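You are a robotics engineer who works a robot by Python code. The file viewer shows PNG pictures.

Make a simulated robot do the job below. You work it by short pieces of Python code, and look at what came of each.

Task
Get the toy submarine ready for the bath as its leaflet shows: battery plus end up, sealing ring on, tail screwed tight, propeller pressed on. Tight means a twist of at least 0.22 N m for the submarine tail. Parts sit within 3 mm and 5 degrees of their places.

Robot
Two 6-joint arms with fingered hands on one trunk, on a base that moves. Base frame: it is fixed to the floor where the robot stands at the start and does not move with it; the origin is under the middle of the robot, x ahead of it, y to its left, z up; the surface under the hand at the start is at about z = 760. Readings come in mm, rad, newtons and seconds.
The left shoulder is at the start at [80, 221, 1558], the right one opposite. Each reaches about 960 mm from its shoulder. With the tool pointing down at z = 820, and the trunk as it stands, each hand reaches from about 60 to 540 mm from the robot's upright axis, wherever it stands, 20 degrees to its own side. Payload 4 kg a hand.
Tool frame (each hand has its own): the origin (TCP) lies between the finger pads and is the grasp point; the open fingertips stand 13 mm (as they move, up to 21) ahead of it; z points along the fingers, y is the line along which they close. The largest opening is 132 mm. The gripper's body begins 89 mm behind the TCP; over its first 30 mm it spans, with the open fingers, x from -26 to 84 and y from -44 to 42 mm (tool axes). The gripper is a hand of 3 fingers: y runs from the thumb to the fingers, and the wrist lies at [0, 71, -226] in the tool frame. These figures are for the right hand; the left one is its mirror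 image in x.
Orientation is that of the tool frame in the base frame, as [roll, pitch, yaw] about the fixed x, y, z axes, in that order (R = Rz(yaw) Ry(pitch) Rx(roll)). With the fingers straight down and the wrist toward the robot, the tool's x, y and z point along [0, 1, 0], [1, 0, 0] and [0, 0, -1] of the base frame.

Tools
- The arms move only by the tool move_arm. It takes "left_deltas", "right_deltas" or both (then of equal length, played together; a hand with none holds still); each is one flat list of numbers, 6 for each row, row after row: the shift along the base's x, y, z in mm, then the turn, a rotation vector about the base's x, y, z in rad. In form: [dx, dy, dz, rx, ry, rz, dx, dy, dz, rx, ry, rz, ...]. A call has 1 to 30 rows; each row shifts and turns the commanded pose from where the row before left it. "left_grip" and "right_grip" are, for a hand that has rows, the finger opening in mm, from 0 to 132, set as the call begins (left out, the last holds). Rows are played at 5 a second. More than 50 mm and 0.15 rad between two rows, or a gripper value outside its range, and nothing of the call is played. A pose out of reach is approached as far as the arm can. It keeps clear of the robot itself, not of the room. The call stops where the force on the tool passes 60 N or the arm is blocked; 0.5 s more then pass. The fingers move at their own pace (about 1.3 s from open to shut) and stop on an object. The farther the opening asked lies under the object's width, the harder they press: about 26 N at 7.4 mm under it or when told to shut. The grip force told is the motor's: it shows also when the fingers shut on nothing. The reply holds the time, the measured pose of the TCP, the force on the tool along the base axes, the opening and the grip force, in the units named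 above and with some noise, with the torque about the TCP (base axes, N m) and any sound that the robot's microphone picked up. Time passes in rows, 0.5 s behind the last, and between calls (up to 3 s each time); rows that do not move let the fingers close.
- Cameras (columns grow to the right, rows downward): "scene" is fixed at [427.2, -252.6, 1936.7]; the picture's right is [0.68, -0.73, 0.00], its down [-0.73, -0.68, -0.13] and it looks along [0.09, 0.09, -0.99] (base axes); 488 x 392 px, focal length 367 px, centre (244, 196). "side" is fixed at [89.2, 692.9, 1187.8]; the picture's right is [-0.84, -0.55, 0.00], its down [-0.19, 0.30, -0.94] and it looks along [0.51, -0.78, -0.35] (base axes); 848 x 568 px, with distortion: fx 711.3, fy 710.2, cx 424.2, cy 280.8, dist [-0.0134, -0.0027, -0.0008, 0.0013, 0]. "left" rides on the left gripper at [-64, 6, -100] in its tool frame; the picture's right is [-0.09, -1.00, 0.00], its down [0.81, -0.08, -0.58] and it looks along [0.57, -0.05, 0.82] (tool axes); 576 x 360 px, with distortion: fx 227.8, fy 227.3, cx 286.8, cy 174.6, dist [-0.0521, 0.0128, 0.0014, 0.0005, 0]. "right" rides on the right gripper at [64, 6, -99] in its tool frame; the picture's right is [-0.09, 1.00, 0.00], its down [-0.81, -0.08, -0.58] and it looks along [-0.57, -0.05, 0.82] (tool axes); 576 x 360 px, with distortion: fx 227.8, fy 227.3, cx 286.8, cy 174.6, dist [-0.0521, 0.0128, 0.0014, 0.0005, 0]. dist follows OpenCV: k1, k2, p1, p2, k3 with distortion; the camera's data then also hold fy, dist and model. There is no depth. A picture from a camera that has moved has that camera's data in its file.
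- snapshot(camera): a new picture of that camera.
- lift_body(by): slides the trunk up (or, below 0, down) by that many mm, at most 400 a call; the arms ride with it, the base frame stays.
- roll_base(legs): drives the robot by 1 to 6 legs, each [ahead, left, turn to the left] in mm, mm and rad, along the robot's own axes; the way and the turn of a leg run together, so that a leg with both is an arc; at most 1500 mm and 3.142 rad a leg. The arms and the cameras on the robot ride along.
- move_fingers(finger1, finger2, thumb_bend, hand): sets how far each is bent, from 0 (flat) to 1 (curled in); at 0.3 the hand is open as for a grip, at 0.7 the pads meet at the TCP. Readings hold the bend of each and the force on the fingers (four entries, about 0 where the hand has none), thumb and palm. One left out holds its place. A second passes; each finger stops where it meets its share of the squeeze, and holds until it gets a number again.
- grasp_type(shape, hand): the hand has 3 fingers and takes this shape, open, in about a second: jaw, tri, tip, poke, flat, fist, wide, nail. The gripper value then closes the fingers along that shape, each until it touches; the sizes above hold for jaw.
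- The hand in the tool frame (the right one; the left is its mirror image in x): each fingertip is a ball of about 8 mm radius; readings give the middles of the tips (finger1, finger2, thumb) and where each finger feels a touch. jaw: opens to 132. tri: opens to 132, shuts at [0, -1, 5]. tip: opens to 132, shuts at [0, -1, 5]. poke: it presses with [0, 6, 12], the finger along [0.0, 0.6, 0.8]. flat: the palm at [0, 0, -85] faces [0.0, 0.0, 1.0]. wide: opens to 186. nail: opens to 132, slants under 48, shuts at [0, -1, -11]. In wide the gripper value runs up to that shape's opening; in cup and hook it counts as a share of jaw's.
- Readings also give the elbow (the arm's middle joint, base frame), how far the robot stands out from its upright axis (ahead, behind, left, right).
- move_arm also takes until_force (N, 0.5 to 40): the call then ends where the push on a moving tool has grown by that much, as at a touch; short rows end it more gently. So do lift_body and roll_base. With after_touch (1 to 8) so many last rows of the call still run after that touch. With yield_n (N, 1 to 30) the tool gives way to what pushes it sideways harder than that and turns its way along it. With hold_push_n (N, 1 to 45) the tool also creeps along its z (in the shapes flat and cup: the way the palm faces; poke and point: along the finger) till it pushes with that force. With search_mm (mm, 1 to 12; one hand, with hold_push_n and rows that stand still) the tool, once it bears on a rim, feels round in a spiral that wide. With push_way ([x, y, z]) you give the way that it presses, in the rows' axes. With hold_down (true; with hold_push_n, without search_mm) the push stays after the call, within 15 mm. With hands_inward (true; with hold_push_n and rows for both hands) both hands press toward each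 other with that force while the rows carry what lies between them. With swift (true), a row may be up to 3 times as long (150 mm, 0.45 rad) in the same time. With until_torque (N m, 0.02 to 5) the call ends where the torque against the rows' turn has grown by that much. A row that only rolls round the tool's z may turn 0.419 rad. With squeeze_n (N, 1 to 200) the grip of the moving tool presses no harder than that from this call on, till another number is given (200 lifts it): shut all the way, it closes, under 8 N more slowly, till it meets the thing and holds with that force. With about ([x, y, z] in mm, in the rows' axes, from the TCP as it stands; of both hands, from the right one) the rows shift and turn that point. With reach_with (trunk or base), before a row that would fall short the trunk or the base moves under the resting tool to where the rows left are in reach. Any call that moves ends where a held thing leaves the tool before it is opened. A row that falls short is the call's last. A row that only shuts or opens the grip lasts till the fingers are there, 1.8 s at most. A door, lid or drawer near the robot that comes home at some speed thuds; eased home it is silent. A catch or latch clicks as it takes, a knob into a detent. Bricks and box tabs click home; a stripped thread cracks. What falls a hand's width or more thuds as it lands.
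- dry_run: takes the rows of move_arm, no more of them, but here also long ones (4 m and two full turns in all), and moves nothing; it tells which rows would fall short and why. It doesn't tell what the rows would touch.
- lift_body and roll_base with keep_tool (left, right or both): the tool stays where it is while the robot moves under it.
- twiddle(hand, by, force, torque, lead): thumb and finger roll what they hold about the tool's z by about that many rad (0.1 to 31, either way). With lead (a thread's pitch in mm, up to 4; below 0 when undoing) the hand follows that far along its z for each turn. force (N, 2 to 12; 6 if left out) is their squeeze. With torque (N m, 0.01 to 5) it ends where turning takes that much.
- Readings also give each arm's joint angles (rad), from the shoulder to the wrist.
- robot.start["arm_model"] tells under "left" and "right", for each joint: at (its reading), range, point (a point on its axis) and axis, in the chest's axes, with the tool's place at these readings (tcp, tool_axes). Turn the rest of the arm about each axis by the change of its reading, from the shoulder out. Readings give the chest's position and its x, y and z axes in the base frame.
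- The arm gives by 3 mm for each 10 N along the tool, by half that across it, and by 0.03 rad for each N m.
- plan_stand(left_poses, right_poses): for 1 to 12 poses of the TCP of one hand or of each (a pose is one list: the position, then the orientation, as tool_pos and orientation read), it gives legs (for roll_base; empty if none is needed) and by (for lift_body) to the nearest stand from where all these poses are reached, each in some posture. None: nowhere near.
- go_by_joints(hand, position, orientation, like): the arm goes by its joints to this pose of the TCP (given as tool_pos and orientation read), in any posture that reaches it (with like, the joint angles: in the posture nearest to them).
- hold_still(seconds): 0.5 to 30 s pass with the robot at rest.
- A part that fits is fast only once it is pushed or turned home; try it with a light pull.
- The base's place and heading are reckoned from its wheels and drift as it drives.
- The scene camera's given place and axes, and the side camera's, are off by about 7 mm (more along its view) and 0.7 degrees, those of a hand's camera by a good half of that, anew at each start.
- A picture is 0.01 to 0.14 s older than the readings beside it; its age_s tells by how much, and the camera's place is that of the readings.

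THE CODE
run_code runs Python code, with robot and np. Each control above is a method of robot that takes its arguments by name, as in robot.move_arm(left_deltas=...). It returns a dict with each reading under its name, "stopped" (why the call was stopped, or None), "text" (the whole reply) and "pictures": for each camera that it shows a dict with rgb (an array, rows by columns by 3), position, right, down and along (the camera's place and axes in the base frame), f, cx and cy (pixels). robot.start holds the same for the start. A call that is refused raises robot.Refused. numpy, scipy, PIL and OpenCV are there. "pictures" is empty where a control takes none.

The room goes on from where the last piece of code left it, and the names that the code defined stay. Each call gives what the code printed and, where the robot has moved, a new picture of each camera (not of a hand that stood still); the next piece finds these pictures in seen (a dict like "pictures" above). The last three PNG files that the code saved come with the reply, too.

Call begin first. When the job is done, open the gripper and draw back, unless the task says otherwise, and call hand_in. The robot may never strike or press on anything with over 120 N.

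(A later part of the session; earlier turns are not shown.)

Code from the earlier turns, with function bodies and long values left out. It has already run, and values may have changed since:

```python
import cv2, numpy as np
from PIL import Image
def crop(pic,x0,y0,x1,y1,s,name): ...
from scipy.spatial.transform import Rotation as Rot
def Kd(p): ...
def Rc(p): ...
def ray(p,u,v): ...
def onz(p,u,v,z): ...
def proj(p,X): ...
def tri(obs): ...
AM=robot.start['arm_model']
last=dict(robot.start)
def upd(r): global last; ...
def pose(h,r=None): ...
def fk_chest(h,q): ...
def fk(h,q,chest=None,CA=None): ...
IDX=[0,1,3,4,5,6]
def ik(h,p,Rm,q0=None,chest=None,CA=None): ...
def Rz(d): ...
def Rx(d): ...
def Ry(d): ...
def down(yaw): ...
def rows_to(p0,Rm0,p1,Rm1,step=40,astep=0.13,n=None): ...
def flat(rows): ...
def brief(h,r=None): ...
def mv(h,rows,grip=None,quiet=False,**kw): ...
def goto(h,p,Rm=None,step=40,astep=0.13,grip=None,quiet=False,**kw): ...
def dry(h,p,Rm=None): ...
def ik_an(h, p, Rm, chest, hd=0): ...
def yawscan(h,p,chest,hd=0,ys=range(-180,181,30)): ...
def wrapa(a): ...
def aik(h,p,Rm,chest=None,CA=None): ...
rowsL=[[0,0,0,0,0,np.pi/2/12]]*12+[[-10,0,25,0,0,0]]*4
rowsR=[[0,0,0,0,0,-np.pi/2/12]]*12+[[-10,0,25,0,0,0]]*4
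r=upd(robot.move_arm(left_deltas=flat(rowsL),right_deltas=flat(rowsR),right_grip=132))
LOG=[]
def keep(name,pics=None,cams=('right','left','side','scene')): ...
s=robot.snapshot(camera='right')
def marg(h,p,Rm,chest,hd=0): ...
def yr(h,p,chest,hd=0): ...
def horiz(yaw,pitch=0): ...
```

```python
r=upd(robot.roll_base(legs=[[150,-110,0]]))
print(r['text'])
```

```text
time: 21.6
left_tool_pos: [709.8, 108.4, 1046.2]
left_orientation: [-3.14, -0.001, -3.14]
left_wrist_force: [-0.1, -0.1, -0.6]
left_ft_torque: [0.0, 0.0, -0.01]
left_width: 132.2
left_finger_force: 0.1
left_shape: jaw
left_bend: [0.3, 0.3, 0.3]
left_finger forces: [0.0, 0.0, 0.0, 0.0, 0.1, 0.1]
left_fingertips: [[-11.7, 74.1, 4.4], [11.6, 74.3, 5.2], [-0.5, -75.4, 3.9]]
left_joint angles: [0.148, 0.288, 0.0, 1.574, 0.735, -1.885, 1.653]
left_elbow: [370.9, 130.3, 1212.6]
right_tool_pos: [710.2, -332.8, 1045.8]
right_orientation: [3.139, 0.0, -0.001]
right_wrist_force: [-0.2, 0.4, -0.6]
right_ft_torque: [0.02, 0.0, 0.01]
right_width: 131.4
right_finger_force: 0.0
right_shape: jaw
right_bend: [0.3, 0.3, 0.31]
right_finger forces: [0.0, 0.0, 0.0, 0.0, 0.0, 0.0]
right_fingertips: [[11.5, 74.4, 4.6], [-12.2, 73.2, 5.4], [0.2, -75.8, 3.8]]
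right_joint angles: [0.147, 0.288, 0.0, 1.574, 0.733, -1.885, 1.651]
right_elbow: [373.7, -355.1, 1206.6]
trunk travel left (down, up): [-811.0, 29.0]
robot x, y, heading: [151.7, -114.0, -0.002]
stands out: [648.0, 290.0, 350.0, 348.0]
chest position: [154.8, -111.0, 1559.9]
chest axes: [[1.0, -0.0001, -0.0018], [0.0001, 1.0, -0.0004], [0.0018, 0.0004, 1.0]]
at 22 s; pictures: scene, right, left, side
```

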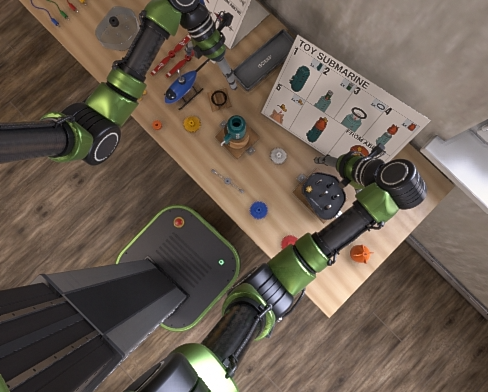

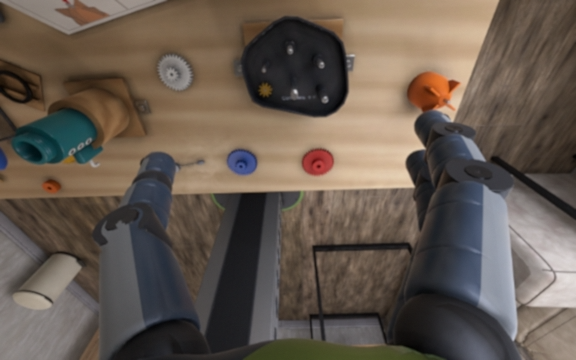

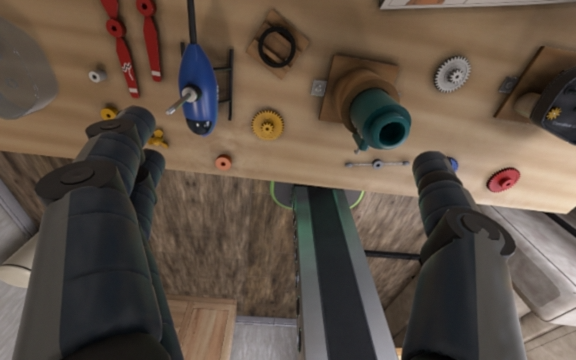

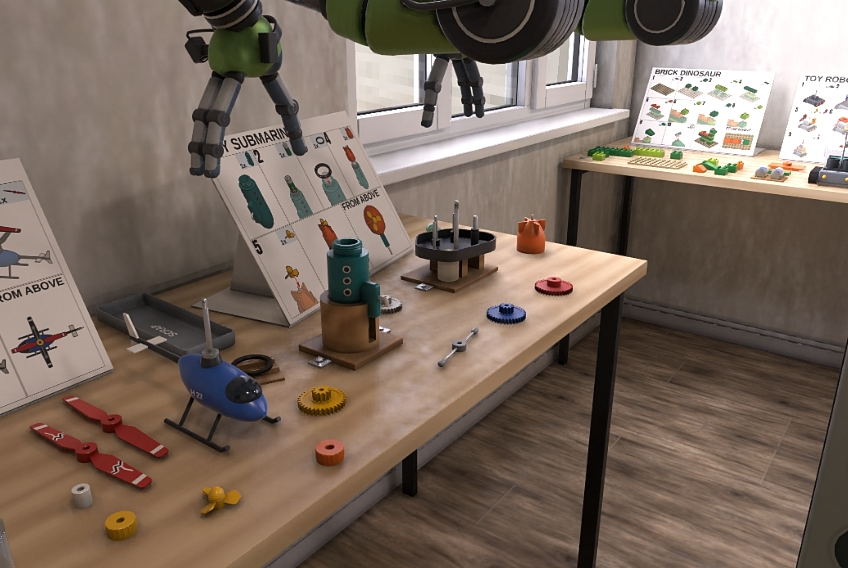

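```python
r=upd(robot.roll_base(legs=[[100,0,0]])); brief('right'); print(r['robot x, y, heading'],r['stopped'])
def check(h,wps,chest=None,verbose=True):
    p0,Rm0=pose(h); q=np.array(last[h+'_joint angles']); worst=9; jump=0
    for p1,Rm1 in wps:
        p1=np.array(p1,float); dv=Rot.from_matrix(Rm1@Rm0.T).as_rotvec(); n=max(2,int(max(np.linalg.norm(p1-p0)/15,np.linalg.norm(dv)/0.05)))
        w=9;j=0
        for t in np.linspace(0,1,n+1)[1:]:
            s=aik(h,p0+t*(p1-p0),Rot.from_rotvec(dv*t).as_matrix()@Rm0,chest)
            if not s: w=-9; continue
            qq,mg=min(s,key=lambda x:np.abs(x[0]-q).sum()); j=max(j,np.abs(qq-q).max()); q=qq; w=min(w,mg)
        if verbose: print('  wp',p1,'margin %.2f jump %.2f'%(w,j),'q',q[IDX])
        worst=min(worst,w); jump=max(jump,j); p0,Rm0=p1,Rm1
    return worst,jump
check('right',[((740,-280,1045),horiz(0,30)),((770,-240,1010),horiz(8,10))])
```

```text
right t 23.8 pos [ 809.9 -331.8 1045.7] rpy [179.85  -0.11   0.06] F [0.2, 0.4, -0.1] T [-0.01, -0.02, 0.01] w 131.4 gf 0.0 stop None
[249.8, -114.8, 0.002] None
  wp [ 740. -280. 1045.] margin 0.16 jump 0.09 q [ 0.08 -0.44  1.99  1.08 -0.91  0.66]
  wp [ 770. -240. 1010.] margin 0.63 jump 0.12 q [ 0.04 -0.32  1.58  1.66 -0.87 -0.18]
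at 24 s; pictures: scene, right, left, side
```

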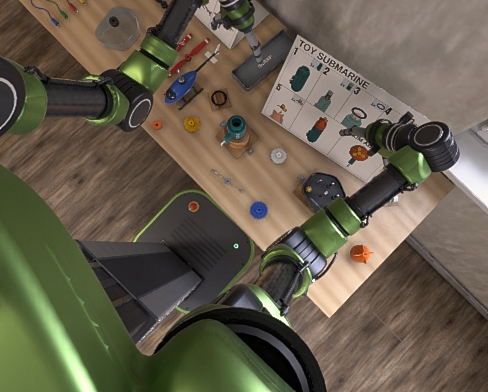

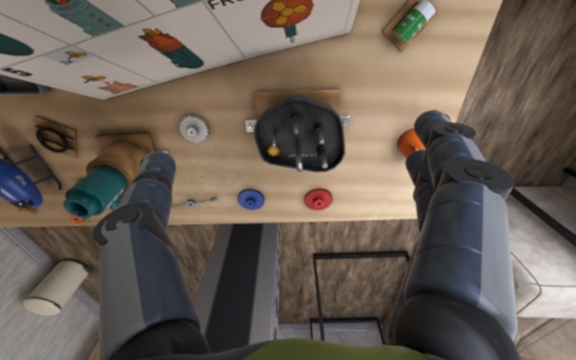

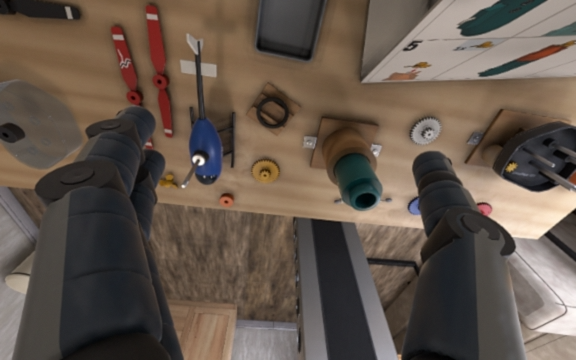

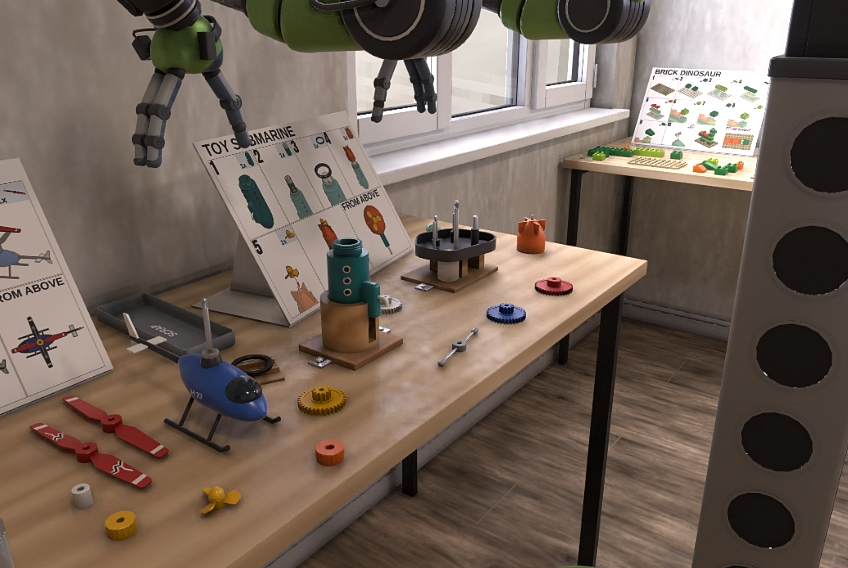

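```python
V={}
def snap(name,cams=('right','left','side','scene'),n=1):
    d={'left_pose':pose('left'),'right_pose':pose('right'),'tips':{h:last[h+'_fingertips'] for h in('left','right')}}
    for c in cams:
        ps=[robot.snapshot(camera=c)['pictures'][c] for i in range(n)]
        p=dict(ps[0])
        if n>1:
            p['rgb']=np.clip(np.mean([x['rgb'].astype(float) for x in ps],0)+.5,0,255).astype(np.uint8)
            for k in('position','right','down','along'): p[k]=np.mean([x[k] for x in ps],0)
        d[c]=p
    V[name]=d; return d
snap('s0')
goto('right',(740,-280,1045),horiz(0,30))
goto('right',(780,-200,985),horiz(8,0))
d=snap('leaf1',n=3)
crop(d['right'],0,0,576,360,2.5,'a.png')
```

```text
right t 26.1 pos [ 741.8 -280.1 1045.9] rpy [-179.45  -59.82   -0.23] F [0.2, 0.2, 0.0] T [-0.02, 0.0, -0.01] w 131.4 gf 0.0 stop None
   >> ["right joints allow a turn about the tool's z of: [1.047, -4.887]"]
right t 27.7 pos [ 780.  -200.3  983.7] rpy [ 18.45 -89.95 169.25] F [0.2, 0.3, 1.0] T [0.01, 0.02, 0.01] w 131.4 gf 0.1 stop None
   >> ["right joints allow a turn about the tool's z of: [0.873, -0.873]"]
at 28 s; pictures: scene, right, side, a.png
```

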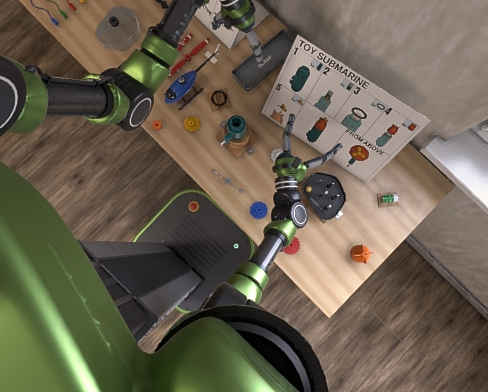

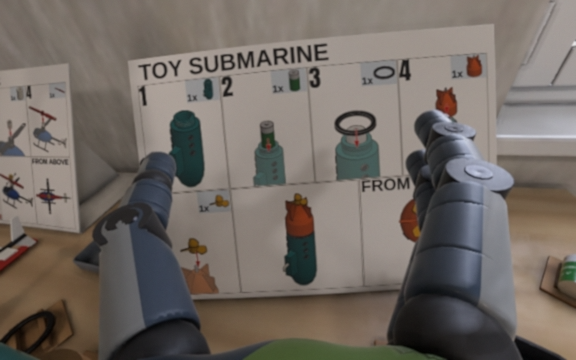

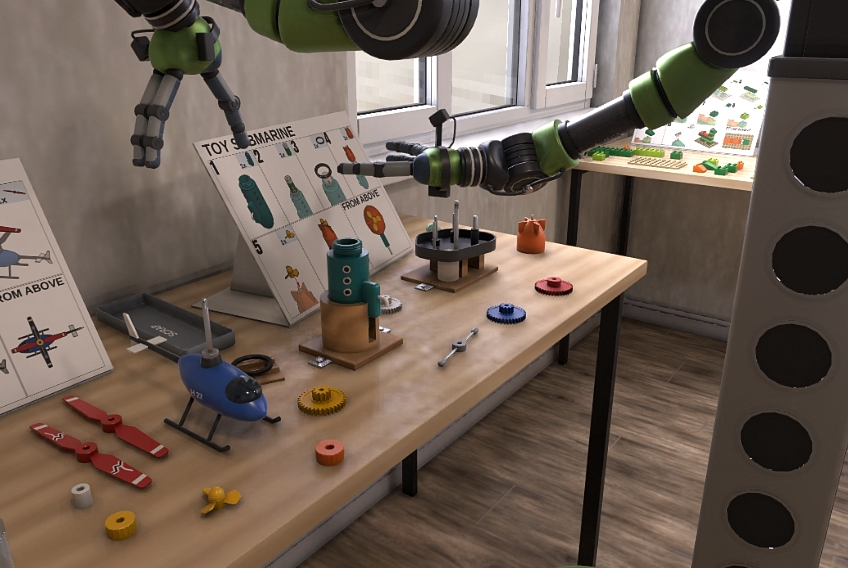

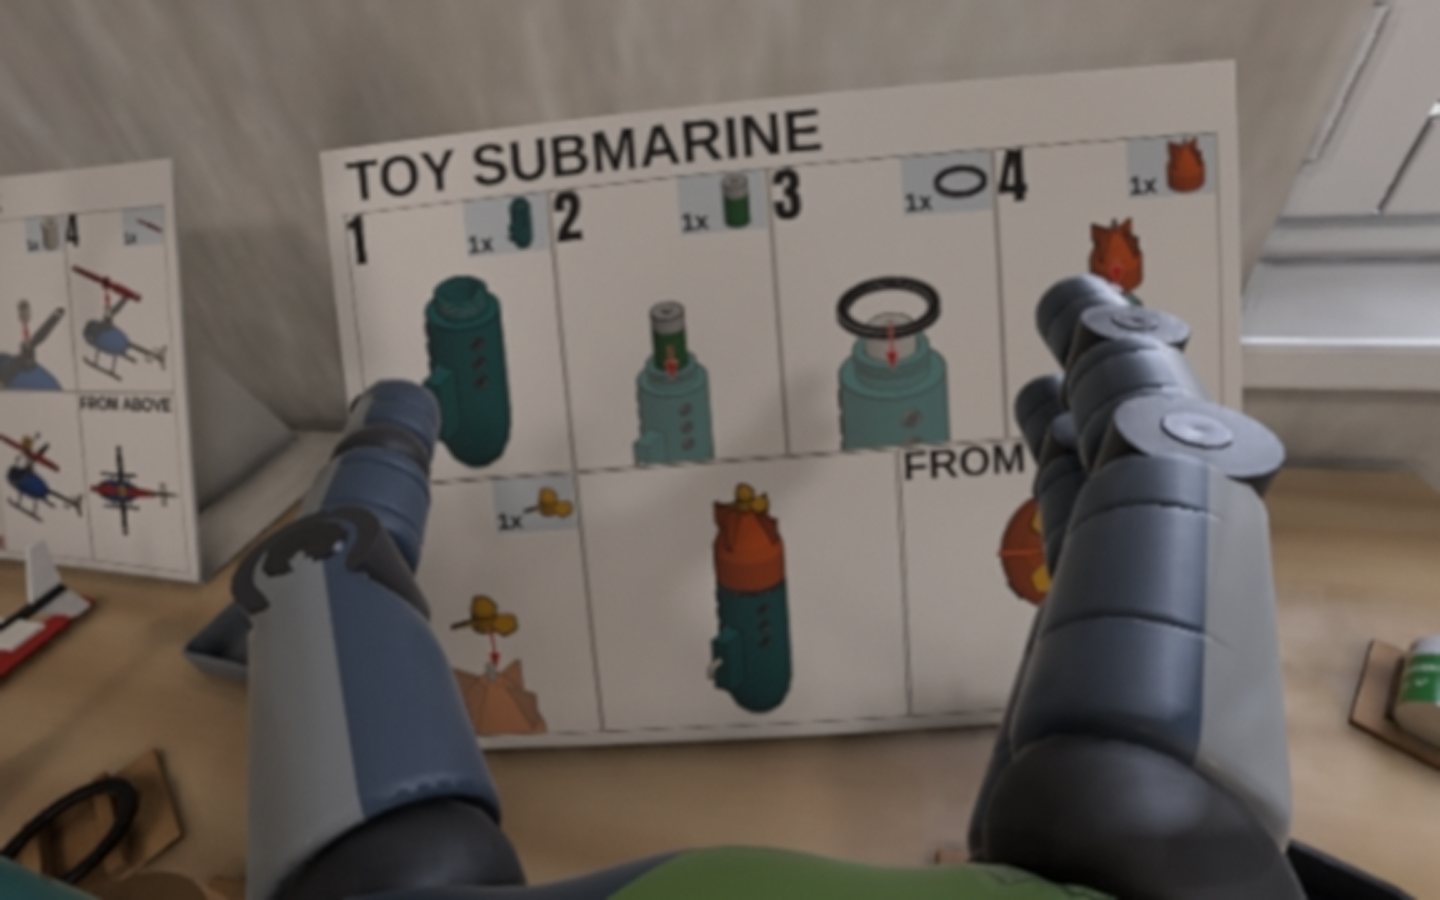

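```python
goto('right',(850,-165,975),horiz(8,0))
d=snap('leaf2',n=3)
crop(d['right'],130,0,450,260,4,'a.png')
goto('right',(835,-300,960),horiz(8,0))
d=snap('leaf3',n=3)
crop(d['right'],130,20,450,340,3.5,'b.png')
```

```text
right t 29.5 pos [ 850.3 -163.9  974.4] rpy [ -42.17  -89.84 -129.55] F [0.1, -0.4, -0.2] T [0.0, -0.03, 0.0] w 131.4 gf 0.0 stop None
   >> ["right joints allow a turn about the tool's z of: [0.873, -0.873]"]
right t 31.5 pos [ 834.4 -298.1  958.4] rpy [155.33 -89.5   32.6 ] F [-0.2, -0.3, -0.5] T [0.02, 0.01, 0.01] w 131.4 gf 0.0 stop None
   >> ["right joints allow a turn about the tool's z of: [1.222, -1.571]"]
at 31 s; pictures: scene, right, side, a.png, b.png
```

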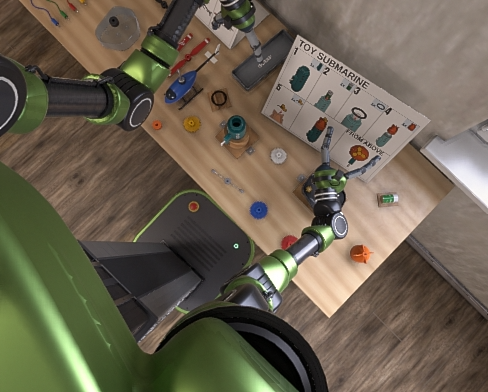

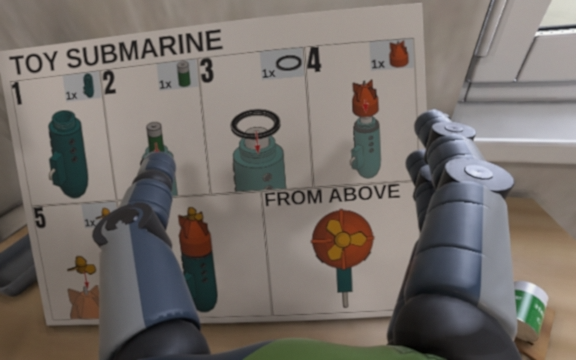

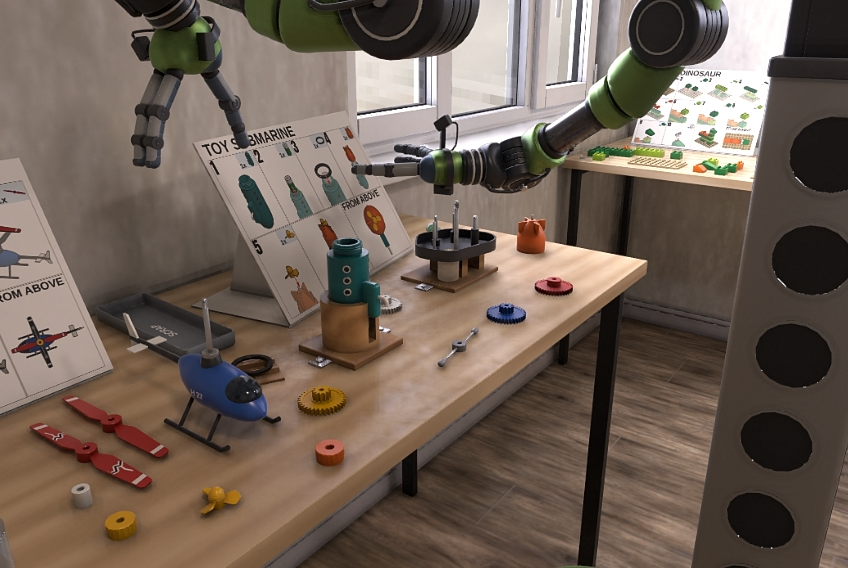

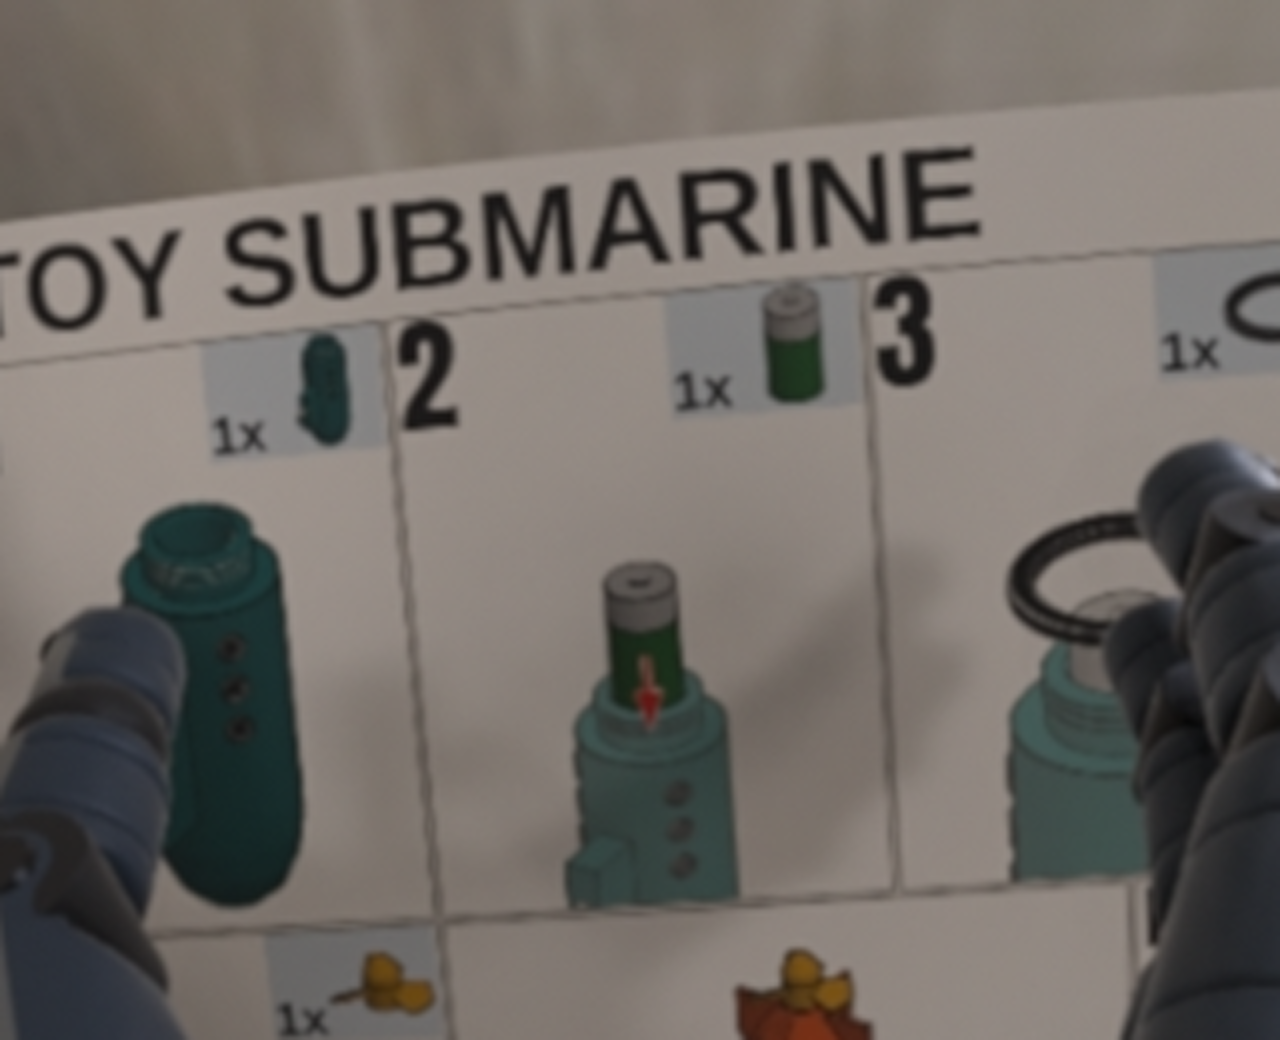

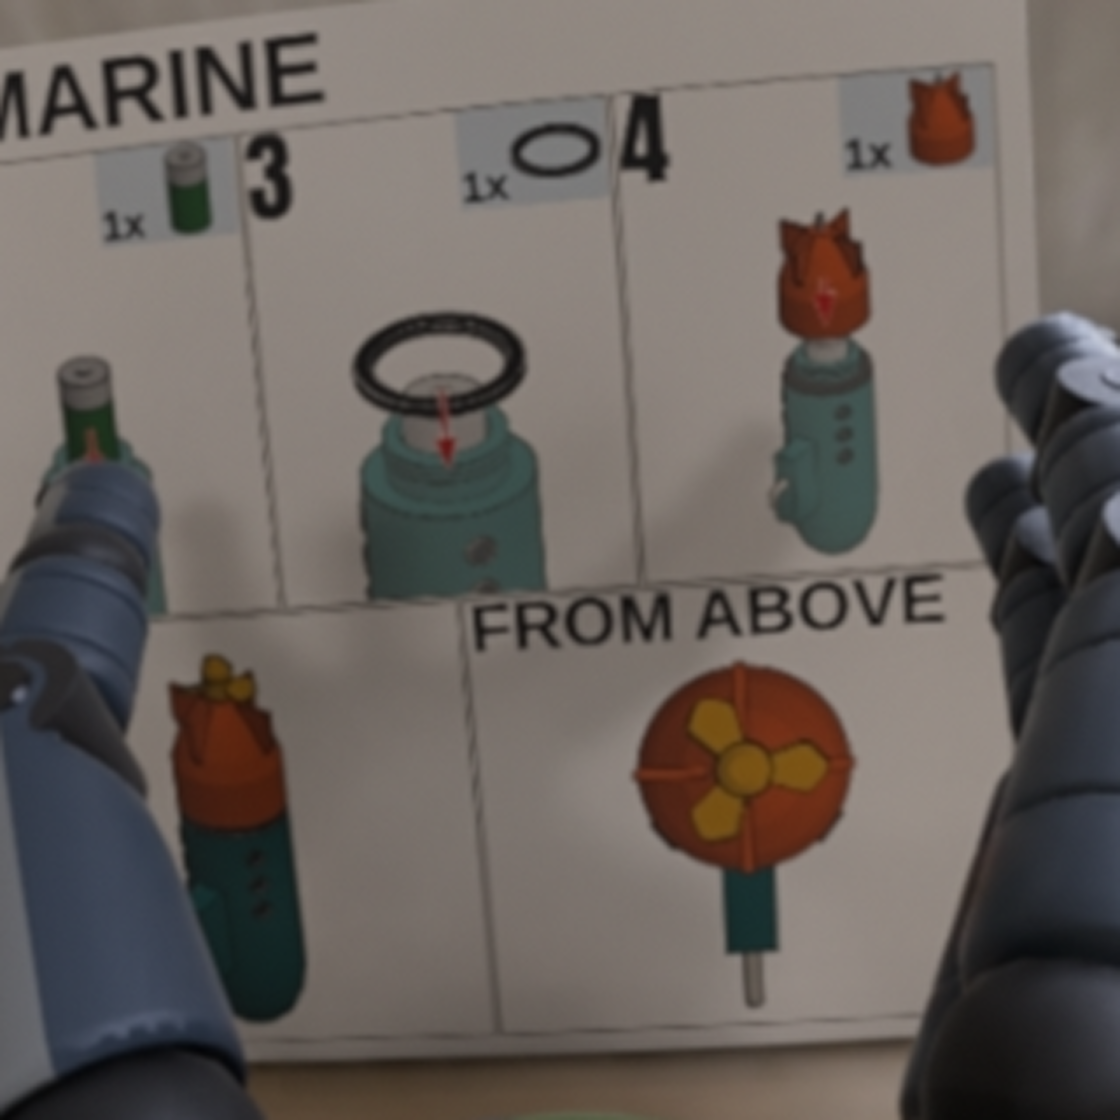

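```python
def horizL(yaw,pitch=0): return Rz(yaw)@Ry(-90+pitch)@down(90)
wl=[((740,90,980),down(90)),((690,60,985),down(130)),((700,120,985),Ry(-25)@down(90)),((700,70,990),horizL(-30,35)),((660,110,985),horizL(-60,20)),((600,300,985),horizL(0,50))]
check('left',wl)
wr=[((760,-330,1010),horiz(8,10)),((740,-420,960),horiz(-20,40)),((800,-480,920),horiz(-30,70))]
check('right',wr)
```

```text
wp [740.  90. 980.] margin 0.14 jump 0.04 q [ 0.12  0.08  1.65  0.71 -1.78  1.58]
  wp [690.  60. 985.] margin 0.26 jump 0.06 q [ 0.01 -0.18  1.95  0.54 -1.32  2.24]
  wp [700. 120. 985.] margin 0.48 jump 0.07 q [ 0.29 -0.26  1.95  0.79 -1.53  1.16]
  wp [700.  70. 990.] margin 0.31 jump 0.07 q [ 0.43 -0.28  1.77  1.1  -1.7   0.26]
  wp [660. 110. 985.] margin -0.27 jump 0.07 q [ 0.66 -0.01  1.33  0.97 -2.27 -0.37]
  wp [600. 300. 985.] margin -0.26 jump 0.04 q [ 1.12 -0.25  1.85  0.9  -1.97  0.39]
  wp [ 760. -330. 1010.] margin 0.76 jump 0.11 q [ 0.42 -0.3   1.57  1.53 -1.24 -0.16]
  wp [ 740. -420.  960.] margin 0.79 jump 0.08 q [ 0.4  -0.35  1.77  1.03 -0.91  0.73]
  wp [ 800. -480.  920.] margin 0.80 jump 0.08 q [ 0.44  0.07  1.45  0.72 -1.21  1.38]
at 31 s; pictures: none, as the robot has not moved
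```

```python
def montage(ims,cols,name,s=1):
    ims=[cv2.resize(np.ascontiguousarray(i),None,fx=s,fy=s,interpolation=cv2.INTER_CUBIC) for i in ims]
    h=max(i.shape[0] for i in ims); w=max(i.shape[1] for i in ims)
    rows=(len(ims)+cols-1)//cols
    M=np.zeros((rows*h,cols*w,3),np.uint8)
    for k,i in enumerate(ims): M[k//cols*h:k//cols*h+i.shape[0],k%cols*w:k%cols*w+i.shape[1]]=i
    Image.fromarray(M).save(name)
def settle(n=1.0):
    return upd(robot.hold_still(seconds=n))
goto('right',*wr[0])
for i,w in enumerate(wl[:4]):
    goto('left',*w); settle(0.5); snap('L%d'%i,cams=('left','side'),n=2)
montage([V['L%d'%i]['left']['rgb'] for i in range(4)],2,'a.png',1.4)
```

```text
right t 32.6 pos [ 758.8 -330.9 1010.4] rpy [179.39 -79.87   8.31] F [-0.3, -0.4, -0.2] T [-0.01, -0.01, 0.01] w 131.4 gf 0.0 stop None
   >> ["right joints allow a turn about the tool's z of: [1.571, -4.189]"]
left t 33.8 pos [738.   86.4 978.5] rpy [-179.97   -0.11 -179.85] F [-0.2, 0.0, 0.4] T [0.0, 0.0, -0.02] w 132.2 gf 0.0 stop None
   >> ["left joints allow a turn about the tool's z of: [0.349, -1.396]"]
left t 36.2 pos [690.   62.2 987.1] rpy [-179.91    0.11 -140.03] F [0.3, 1.0, 0.1] T [0.01, 0.02, 0.01] w 132.2 gf 0.0 stop None
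   >> ["left joints allow a turn about the tool's z of: [1.047, -0.524]"]
left t 38.7 pos [703.4 119.7 984.9] rpy [179.85  25.15 179.79] F [-0.2, 0.4, -0.3] T [0.01, 0.01, 0.0] w 132.2 gf 0.1 stop None
   >> ["left joints allow a turn about the tool's z of: [1.047, -1.396]"]
left t 40.9 pos [697.7  71.9 990.7] rpy [-179.91   55.18  150.34] F [1.0, 0.1, 0.0] T [0.02, 0.03, -0.02] w 132.2 gf 0.1 stop None
   >> ["left joints allow a turn about the tool's z of: [3.491, -1.396]"]
at 41 s; pictures: scene, right, left, side, a.png
```

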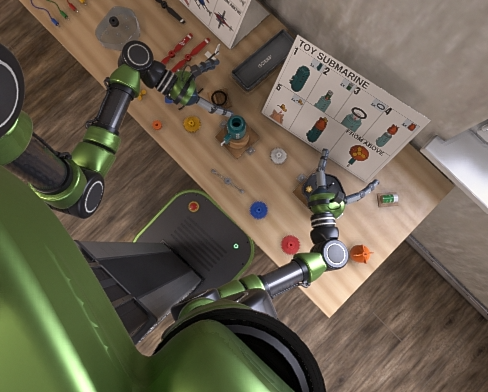

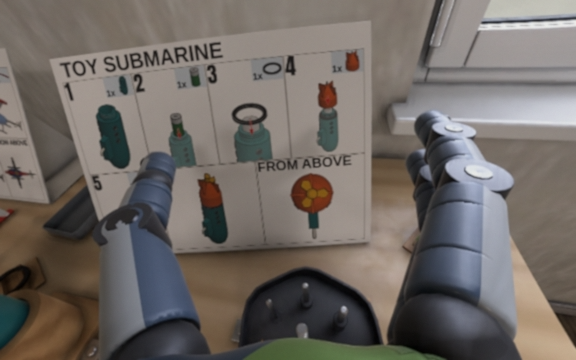

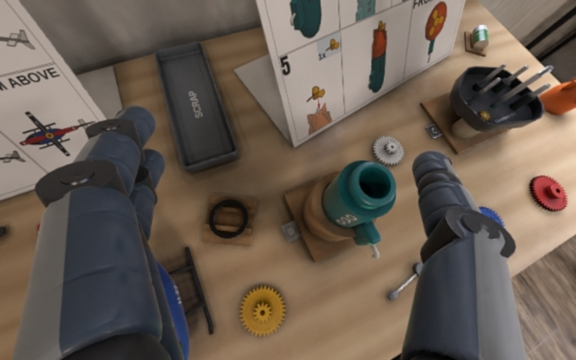

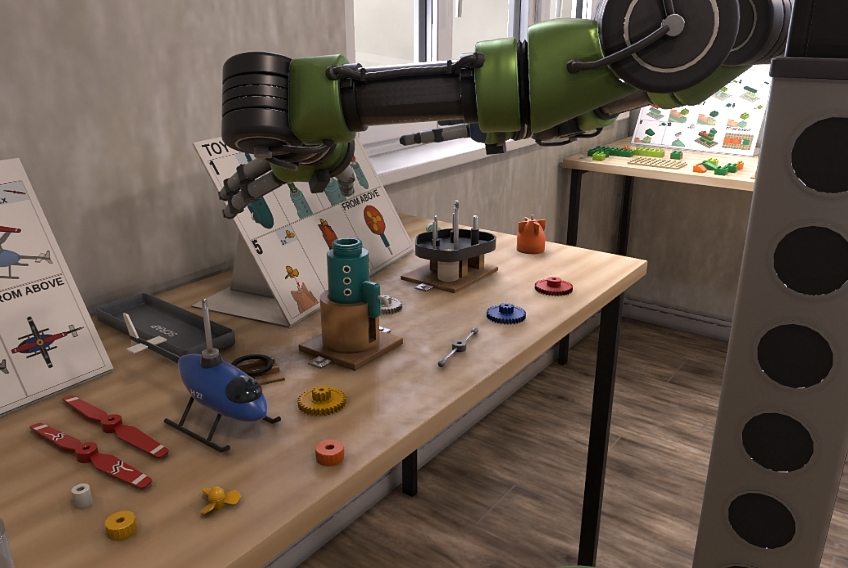

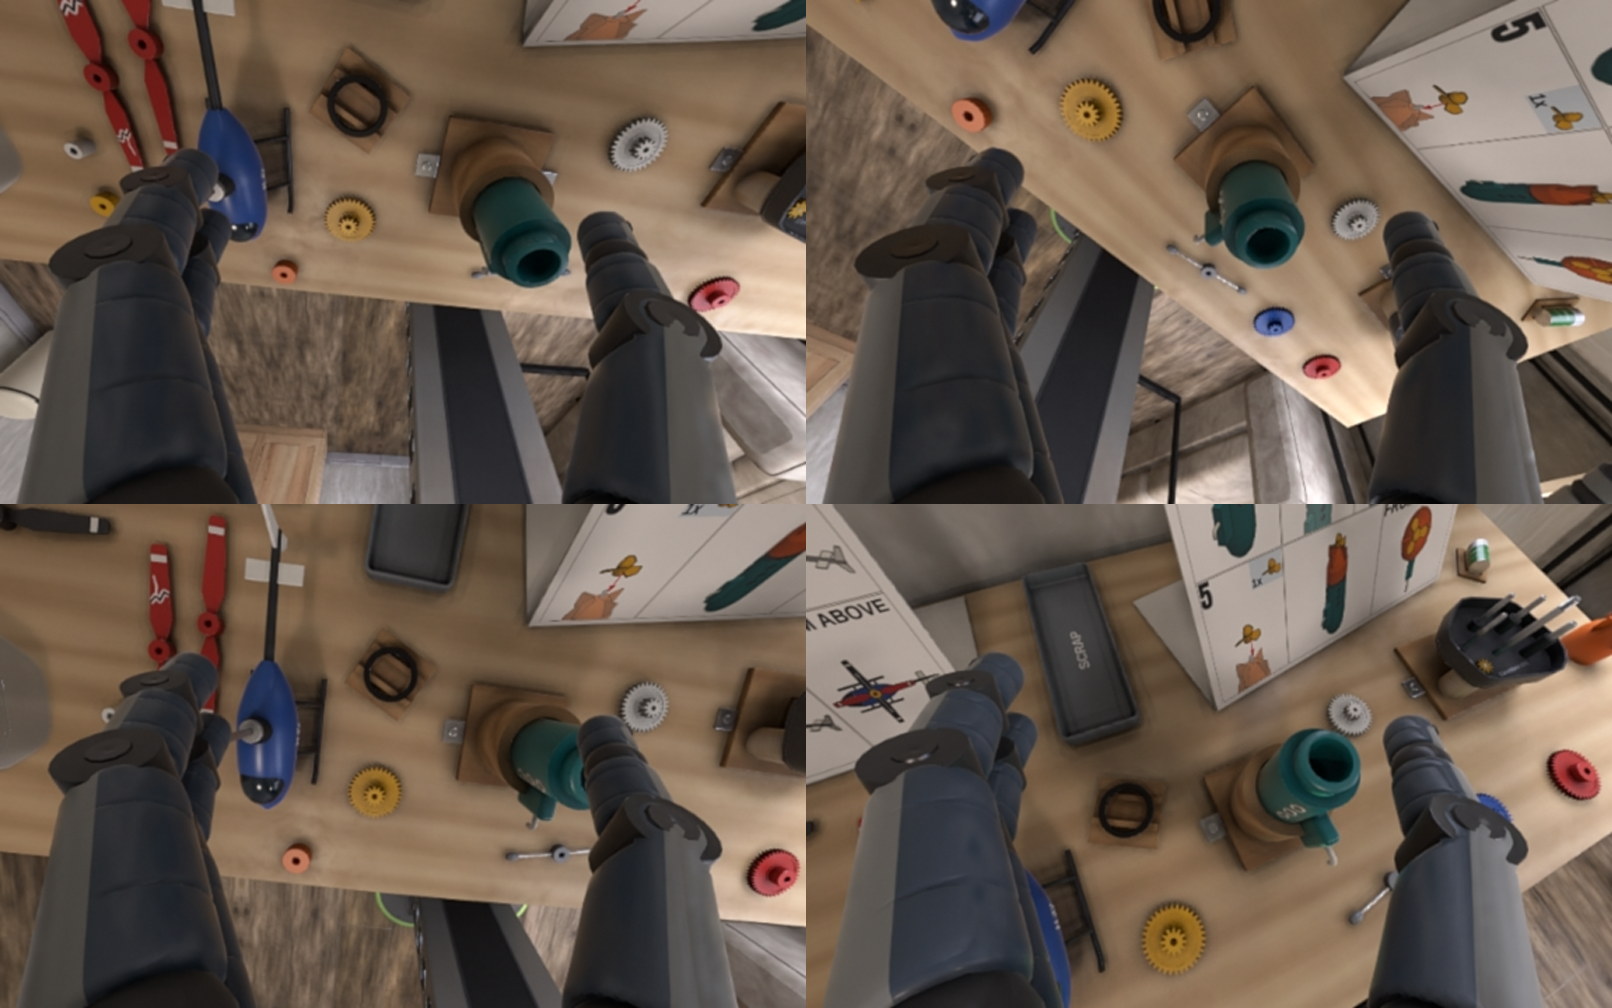

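```python
wl2=[((640,200,1000),Ry(-25)@down(90)),((570,350,970),Ry(-15)@down(90)),((556,350,850),down(90)),((550,350,840),down(140))]
if check('left',wl2)[0]>0.05:
    for i,w in enumerate(wl2):
        goto('left',*w,quiet=True); settle(0.5); brief('left'); snap('L%d'%(i+4),cams=('left','side'),n=2)
    montage([V['L%d'%i]['left']['rgb'] for i in range(4,8)],2,'a.png',1.4)
```

```text
wp [ 640.  200. 1000.] margin 0.20 jump 0.05 q [ 0.65 -0.3   2.02  0.82 -1.81  0.93]
  wp [570. 350. 970.] margin -0.14 jump 0.05 q [ 1.04 -0.05  1.75  0.63 -2.14  0.66]
  wp [556. 350. 850.] margin -0.11 jump 0.07 q [ 0.94  0.06  1.28  0.41 -1.92  0.66]
  wp [550. 350. 840.] margin 0.11 jump 0.04 q [ 1.04 -0.08  1.41  0.69 -1.5   1.29]
at 41 s; pictures: none, as the robot has not moved
```

```python
wl2=[((660,200,1000),Ry(-15)@down(115)),((580,350,970),down(150)),((556,350,860),down(150)),((545,345,850),down(195))]
if check('left',wl2)[0]>0.05:
    for i,w in enumerate(wl2):
        goto('left',*w,quiet=True); settle(0.5); brief('left'); snap('L%d'%(i+4),cams=('left','side'),n=2)
    montage([V['L%d'%i]['left']['rgb'] for i in range(4,8)],2,'a.png',1.4)
```

```text
wp [ 660.  200. 1000.] margin 0.30 jump 0.06 q [ 0.57 -0.24  1.99  0.83 -1.62  1.45]
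  wp [580. 350. 970.] margin 0.37 jump 0.03 q [ 0.97 -0.12  1.84  0.7  -1.63  1.73]
  wp [556. 350. 860.] margin 0.40 jump 0.05 q [ 1.03 -0.12  1.51  0.71 -1.43  1.47]
  wp [545. 345. 850.] margin 0.62 jump 0.06 q [ 0.97 -0.27  1.61  0.58 -0.87  2.16]
left t 44.2 pos [662.3 200.  999.2] rpy [-173.49   13.24 -154.7 ] F [0.0, 0.2, 0.2] T [0.0, -0.02, -0.01] w 132.2 gf 0.1 stop None
left t 46.7 pos [581.4 349.7 968.4] rpy [ 179.68    0.   -119.86] F [-0.3, -0.8, 0.8] T [-0.03, 0.03, -0.02] w 132.2 gf 0.1 stop None
left t 48.2 pos [552.7 350.3 860.5] rpy [ 179.91    0.29 -119.92] F [-0.7, 0.2, 0.5] T [0.04, 0.04, 0.04] w 132.2 gf 0.0 stop None
left t 50.8 pos [546.  343.3 849.9] rpy [-179.51    0.11  -74.94] F [0.2, -0.2, -0.2] T [0.05, -0.03, 0.01] w 132.2 gf 0.1 stop None
at 51 s; pictures: scene, left, side, a.png
```

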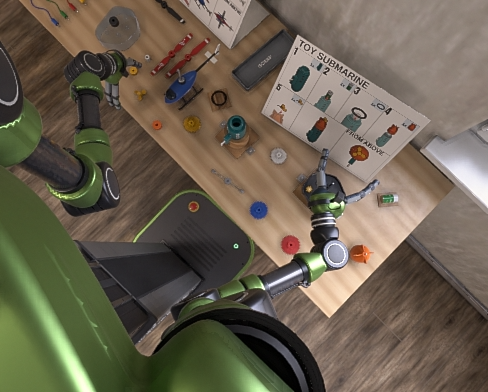

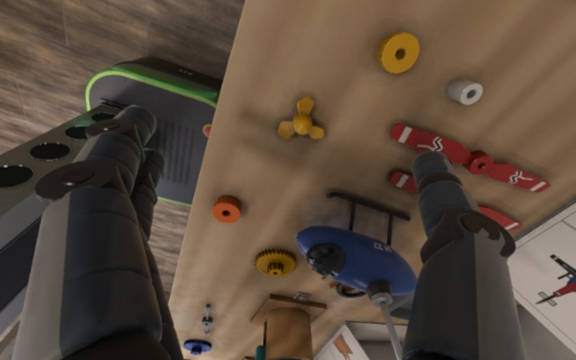

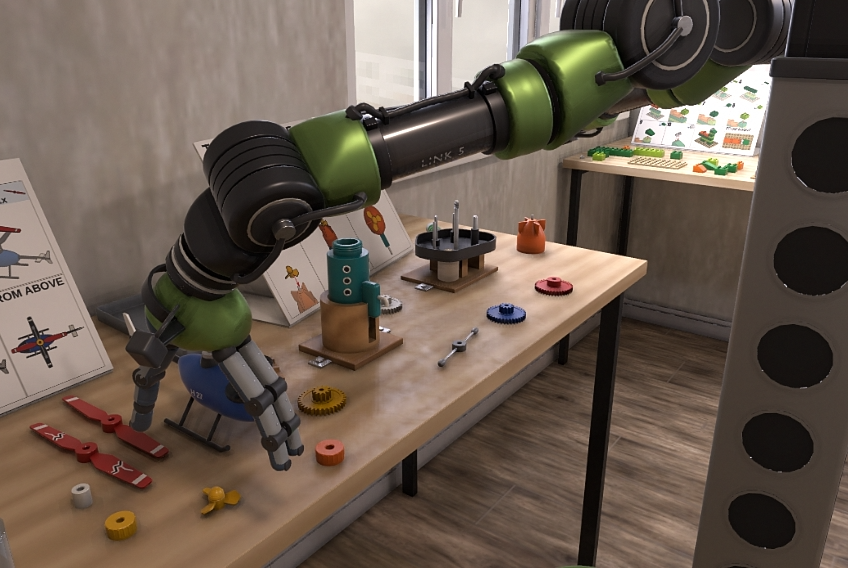

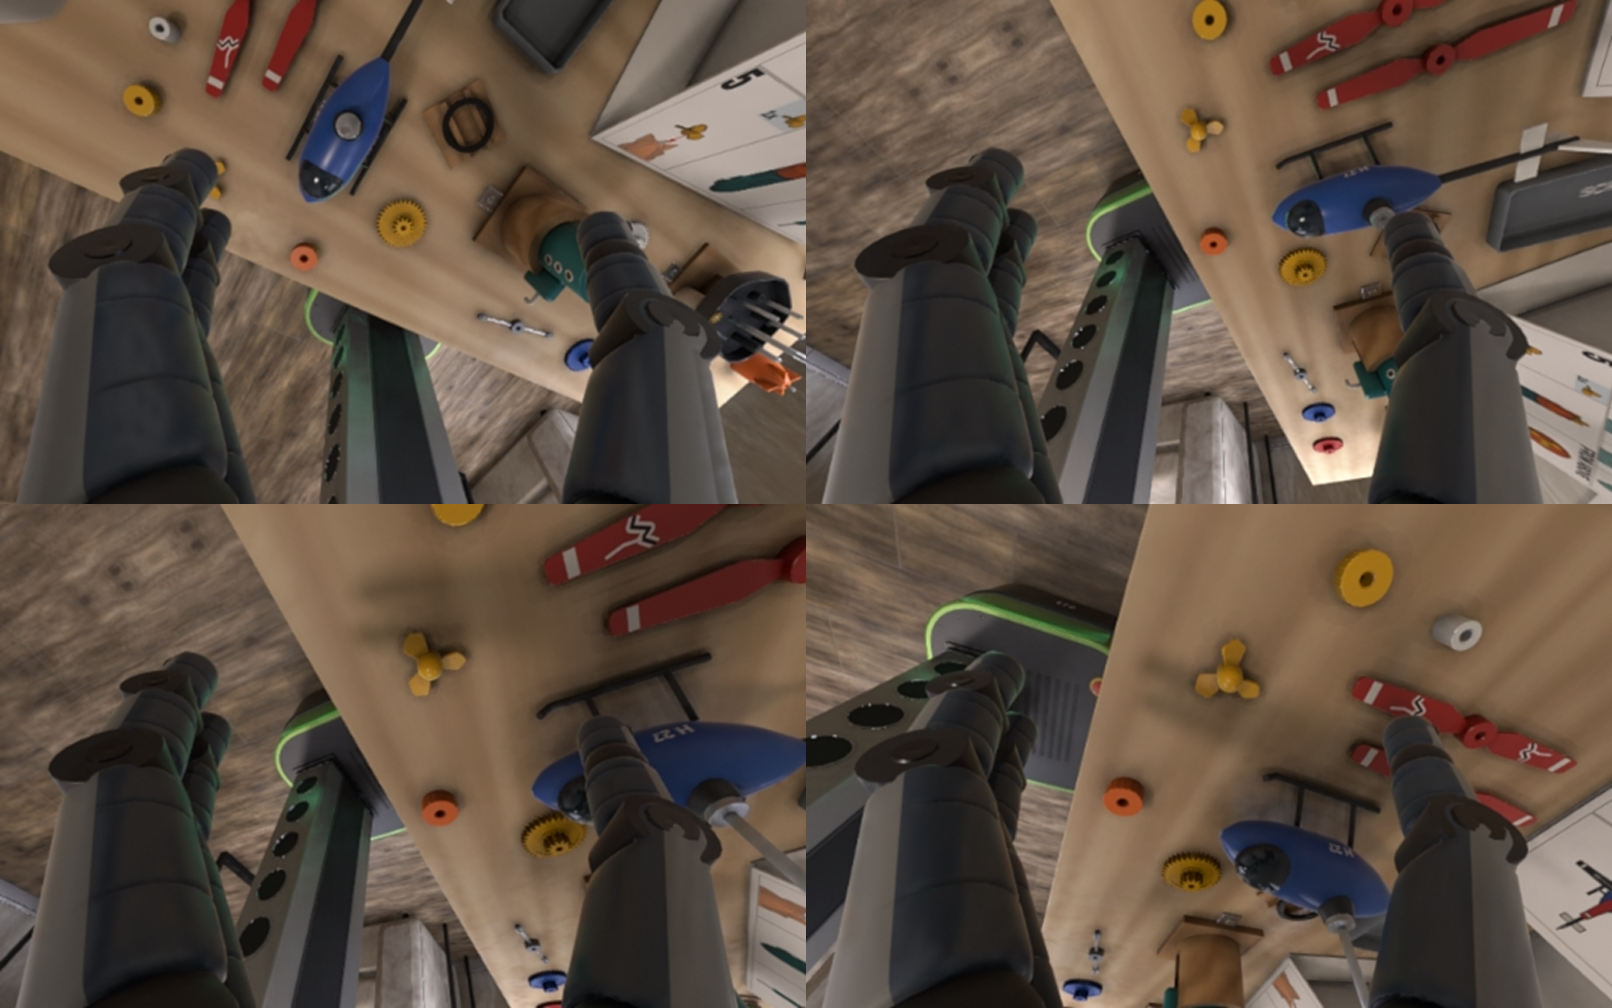

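```python
goto('left',(560,340,960),down(180),quiet=True)
goto('left',(680,330,1060),down(160))
goto('right',(760,-340,1060),horiz(0,20))
r=upd(robot.lift_body(by=-80)); brief('left'); brief('right'); print(r['chest position'])
wr=[((740,-420,960),horiz(-20,40)),((800,-480,900),horiz(-35,70)),((840,-500,860),down(-134)),((780,-520,880),down(-170)),((660,-540,900),down(-130)),((650,-540,900),horiz(-45,45))]
check('right',wr)
```

```text
left t 54.0 pos [ 682.8  329.5 1061. ] rpy [-179.79   -0.17 -110.12] F [0.5, -0.1, 0.5] T [-0.01, 0.0, 0.0] w 132.2 gf 0.1 stop None
   >> ["left joints allow a turn about the tool's z of: [0.698, -0.698]"]
right t 55.0 pos [ 759.5 -340.7 1057.8] rpy [-179.34  -70.19   -0.34] F [-0.2, -0.1, 0.1] T [0.01, 0.04, -0.03] w 131.4 gf 0.0 stop None
   >> ["right joints allow a turn about the tool's z of: [1.396, -4.363]"]
left t 56.5 pos [684.1 329.4 981.3] rpy [-179.79   -0.17 -110.12] F [0.9, -0.1, -0.2] T [0.01, -0.01, -0.01] w 132.2 gf 0.1 stop None
right t 56.5 pos [ 760. -340.  981.] rpy [-179.97  -70.59    0.29] F [-0.1, -0.1, -0.3] T [0.01, -0.01, 0.01] w 131.4 gf 0.0 stop None
[254.1, -111.0, 1480.9]
  wp [ 740. -420.  960.] margin 0.55 jump 0.07 q [ 0.4  -0.37  2.01  0.9  -1.03  0.95]
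  wp [ 800. -480.  900.] margin 0.57 jump 0.07 q [ 0.41  0.05  1.64  0.65 -1.27  1.58]
  wp [ 840. -500.  860.] margin 0.69 jump 0.09 q [ 0.44  0.37  1.13  0.68 -1.31  1.78]
  wp [ 780. -520.  880.] margin 0.61 jump 0.05 q [ 0.48  0.13  1.52  0.45 -1.11  2.4 ]
  wp [ 660. -540.  900.] margin 0.28 jump 0.07 q [ 0.74  0.01  1.72  0.71 -1.72  1.64]
  wp [ 650. -540.  900.] margin 0.32 jump 0.07 q [ 0.74 -0.44  1.92  0.9  -0.91  0.96]
at 56 s; pictures: scene, right, left, side
```

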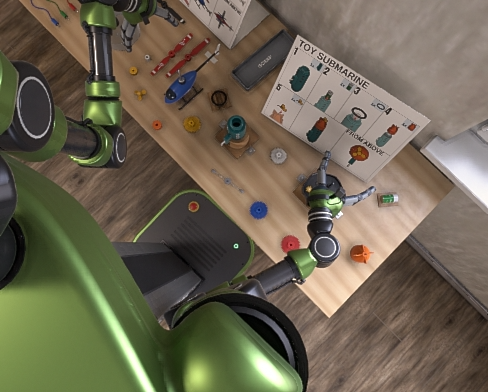

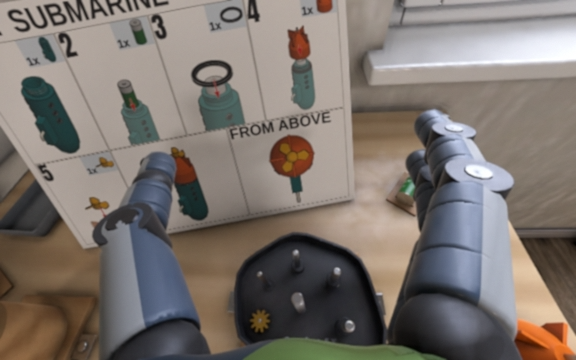

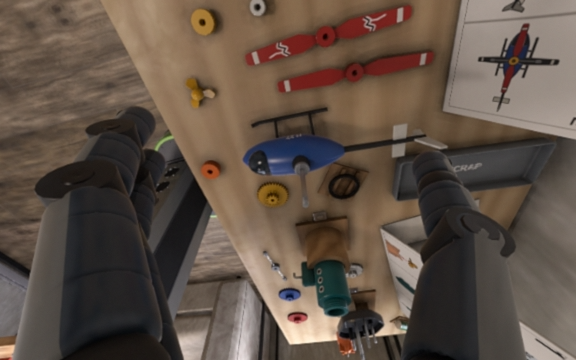

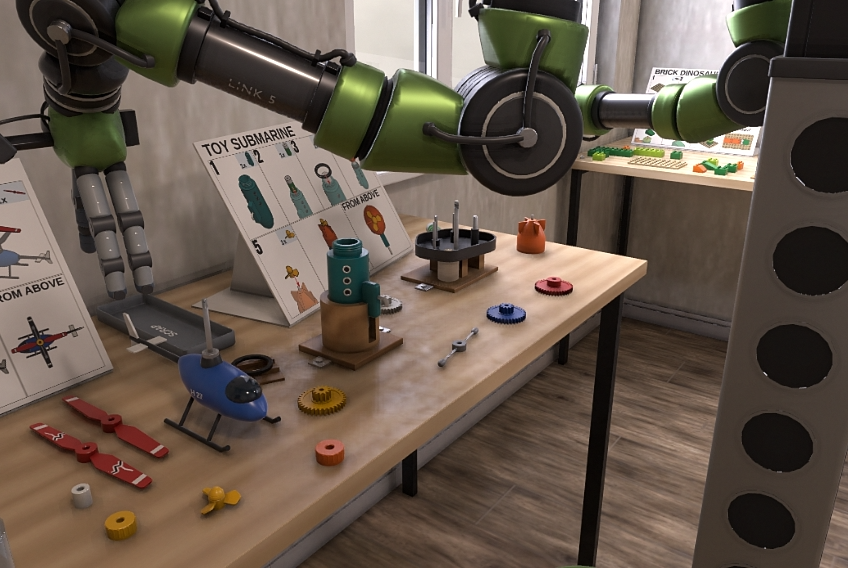

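```python
wr=[((740,-430,960),horiz(-20,40)),((795,-495,890),horiz(-35,65)),((835,-525,860),down(-134)),((810,-520,870),down(-175))]
for i,w in enumerate(wr):
    goto('right',*w,quiet=True,grip=100); settle(0.5); brief('right'); snap('R%d'%i,cams=('right','side','scene'),n=2)
montage([V['R%d'%i]['right']['rgb'] for i in range(4)],2,'a.png',1.4)
```

```text
right t 59.0 pos [ 739.2 -432.   957.2] rpy [-179.97  -50.08  -20.23] F [-0.3, 1.1, -0.3] T [0.0, 0.02, -0.01] w 100.9 gf 0.1 stop None
right t 60.9 pos [ 795.5 -494.4  890. ] rpy [179.97 -24.52 -34.89] F [0.1, -0.2, 0.5] T [-0.02, -0.01, 0.0] w 100.9 gf 0.1 stop None
right t 63.0 pos [ 833.9 -523.5  859.2] rpy [-179.79   -0.23  -43.89] F [0.4, 0.2, 0.2] T [-0.01, 0.01, -0.06] w 100.9 gf 0.1 stop None
right t 65.8 pos [ 809.6 -520.2  871.8] rpy [179.91   0.23 -85.14] F [-0.3, -0.1, -0.3] T [-0.02, -0.02, -0.02] w 100.9 gf 0.1 stop None
at 66 s; pictures: scene, right, side, a.png
```

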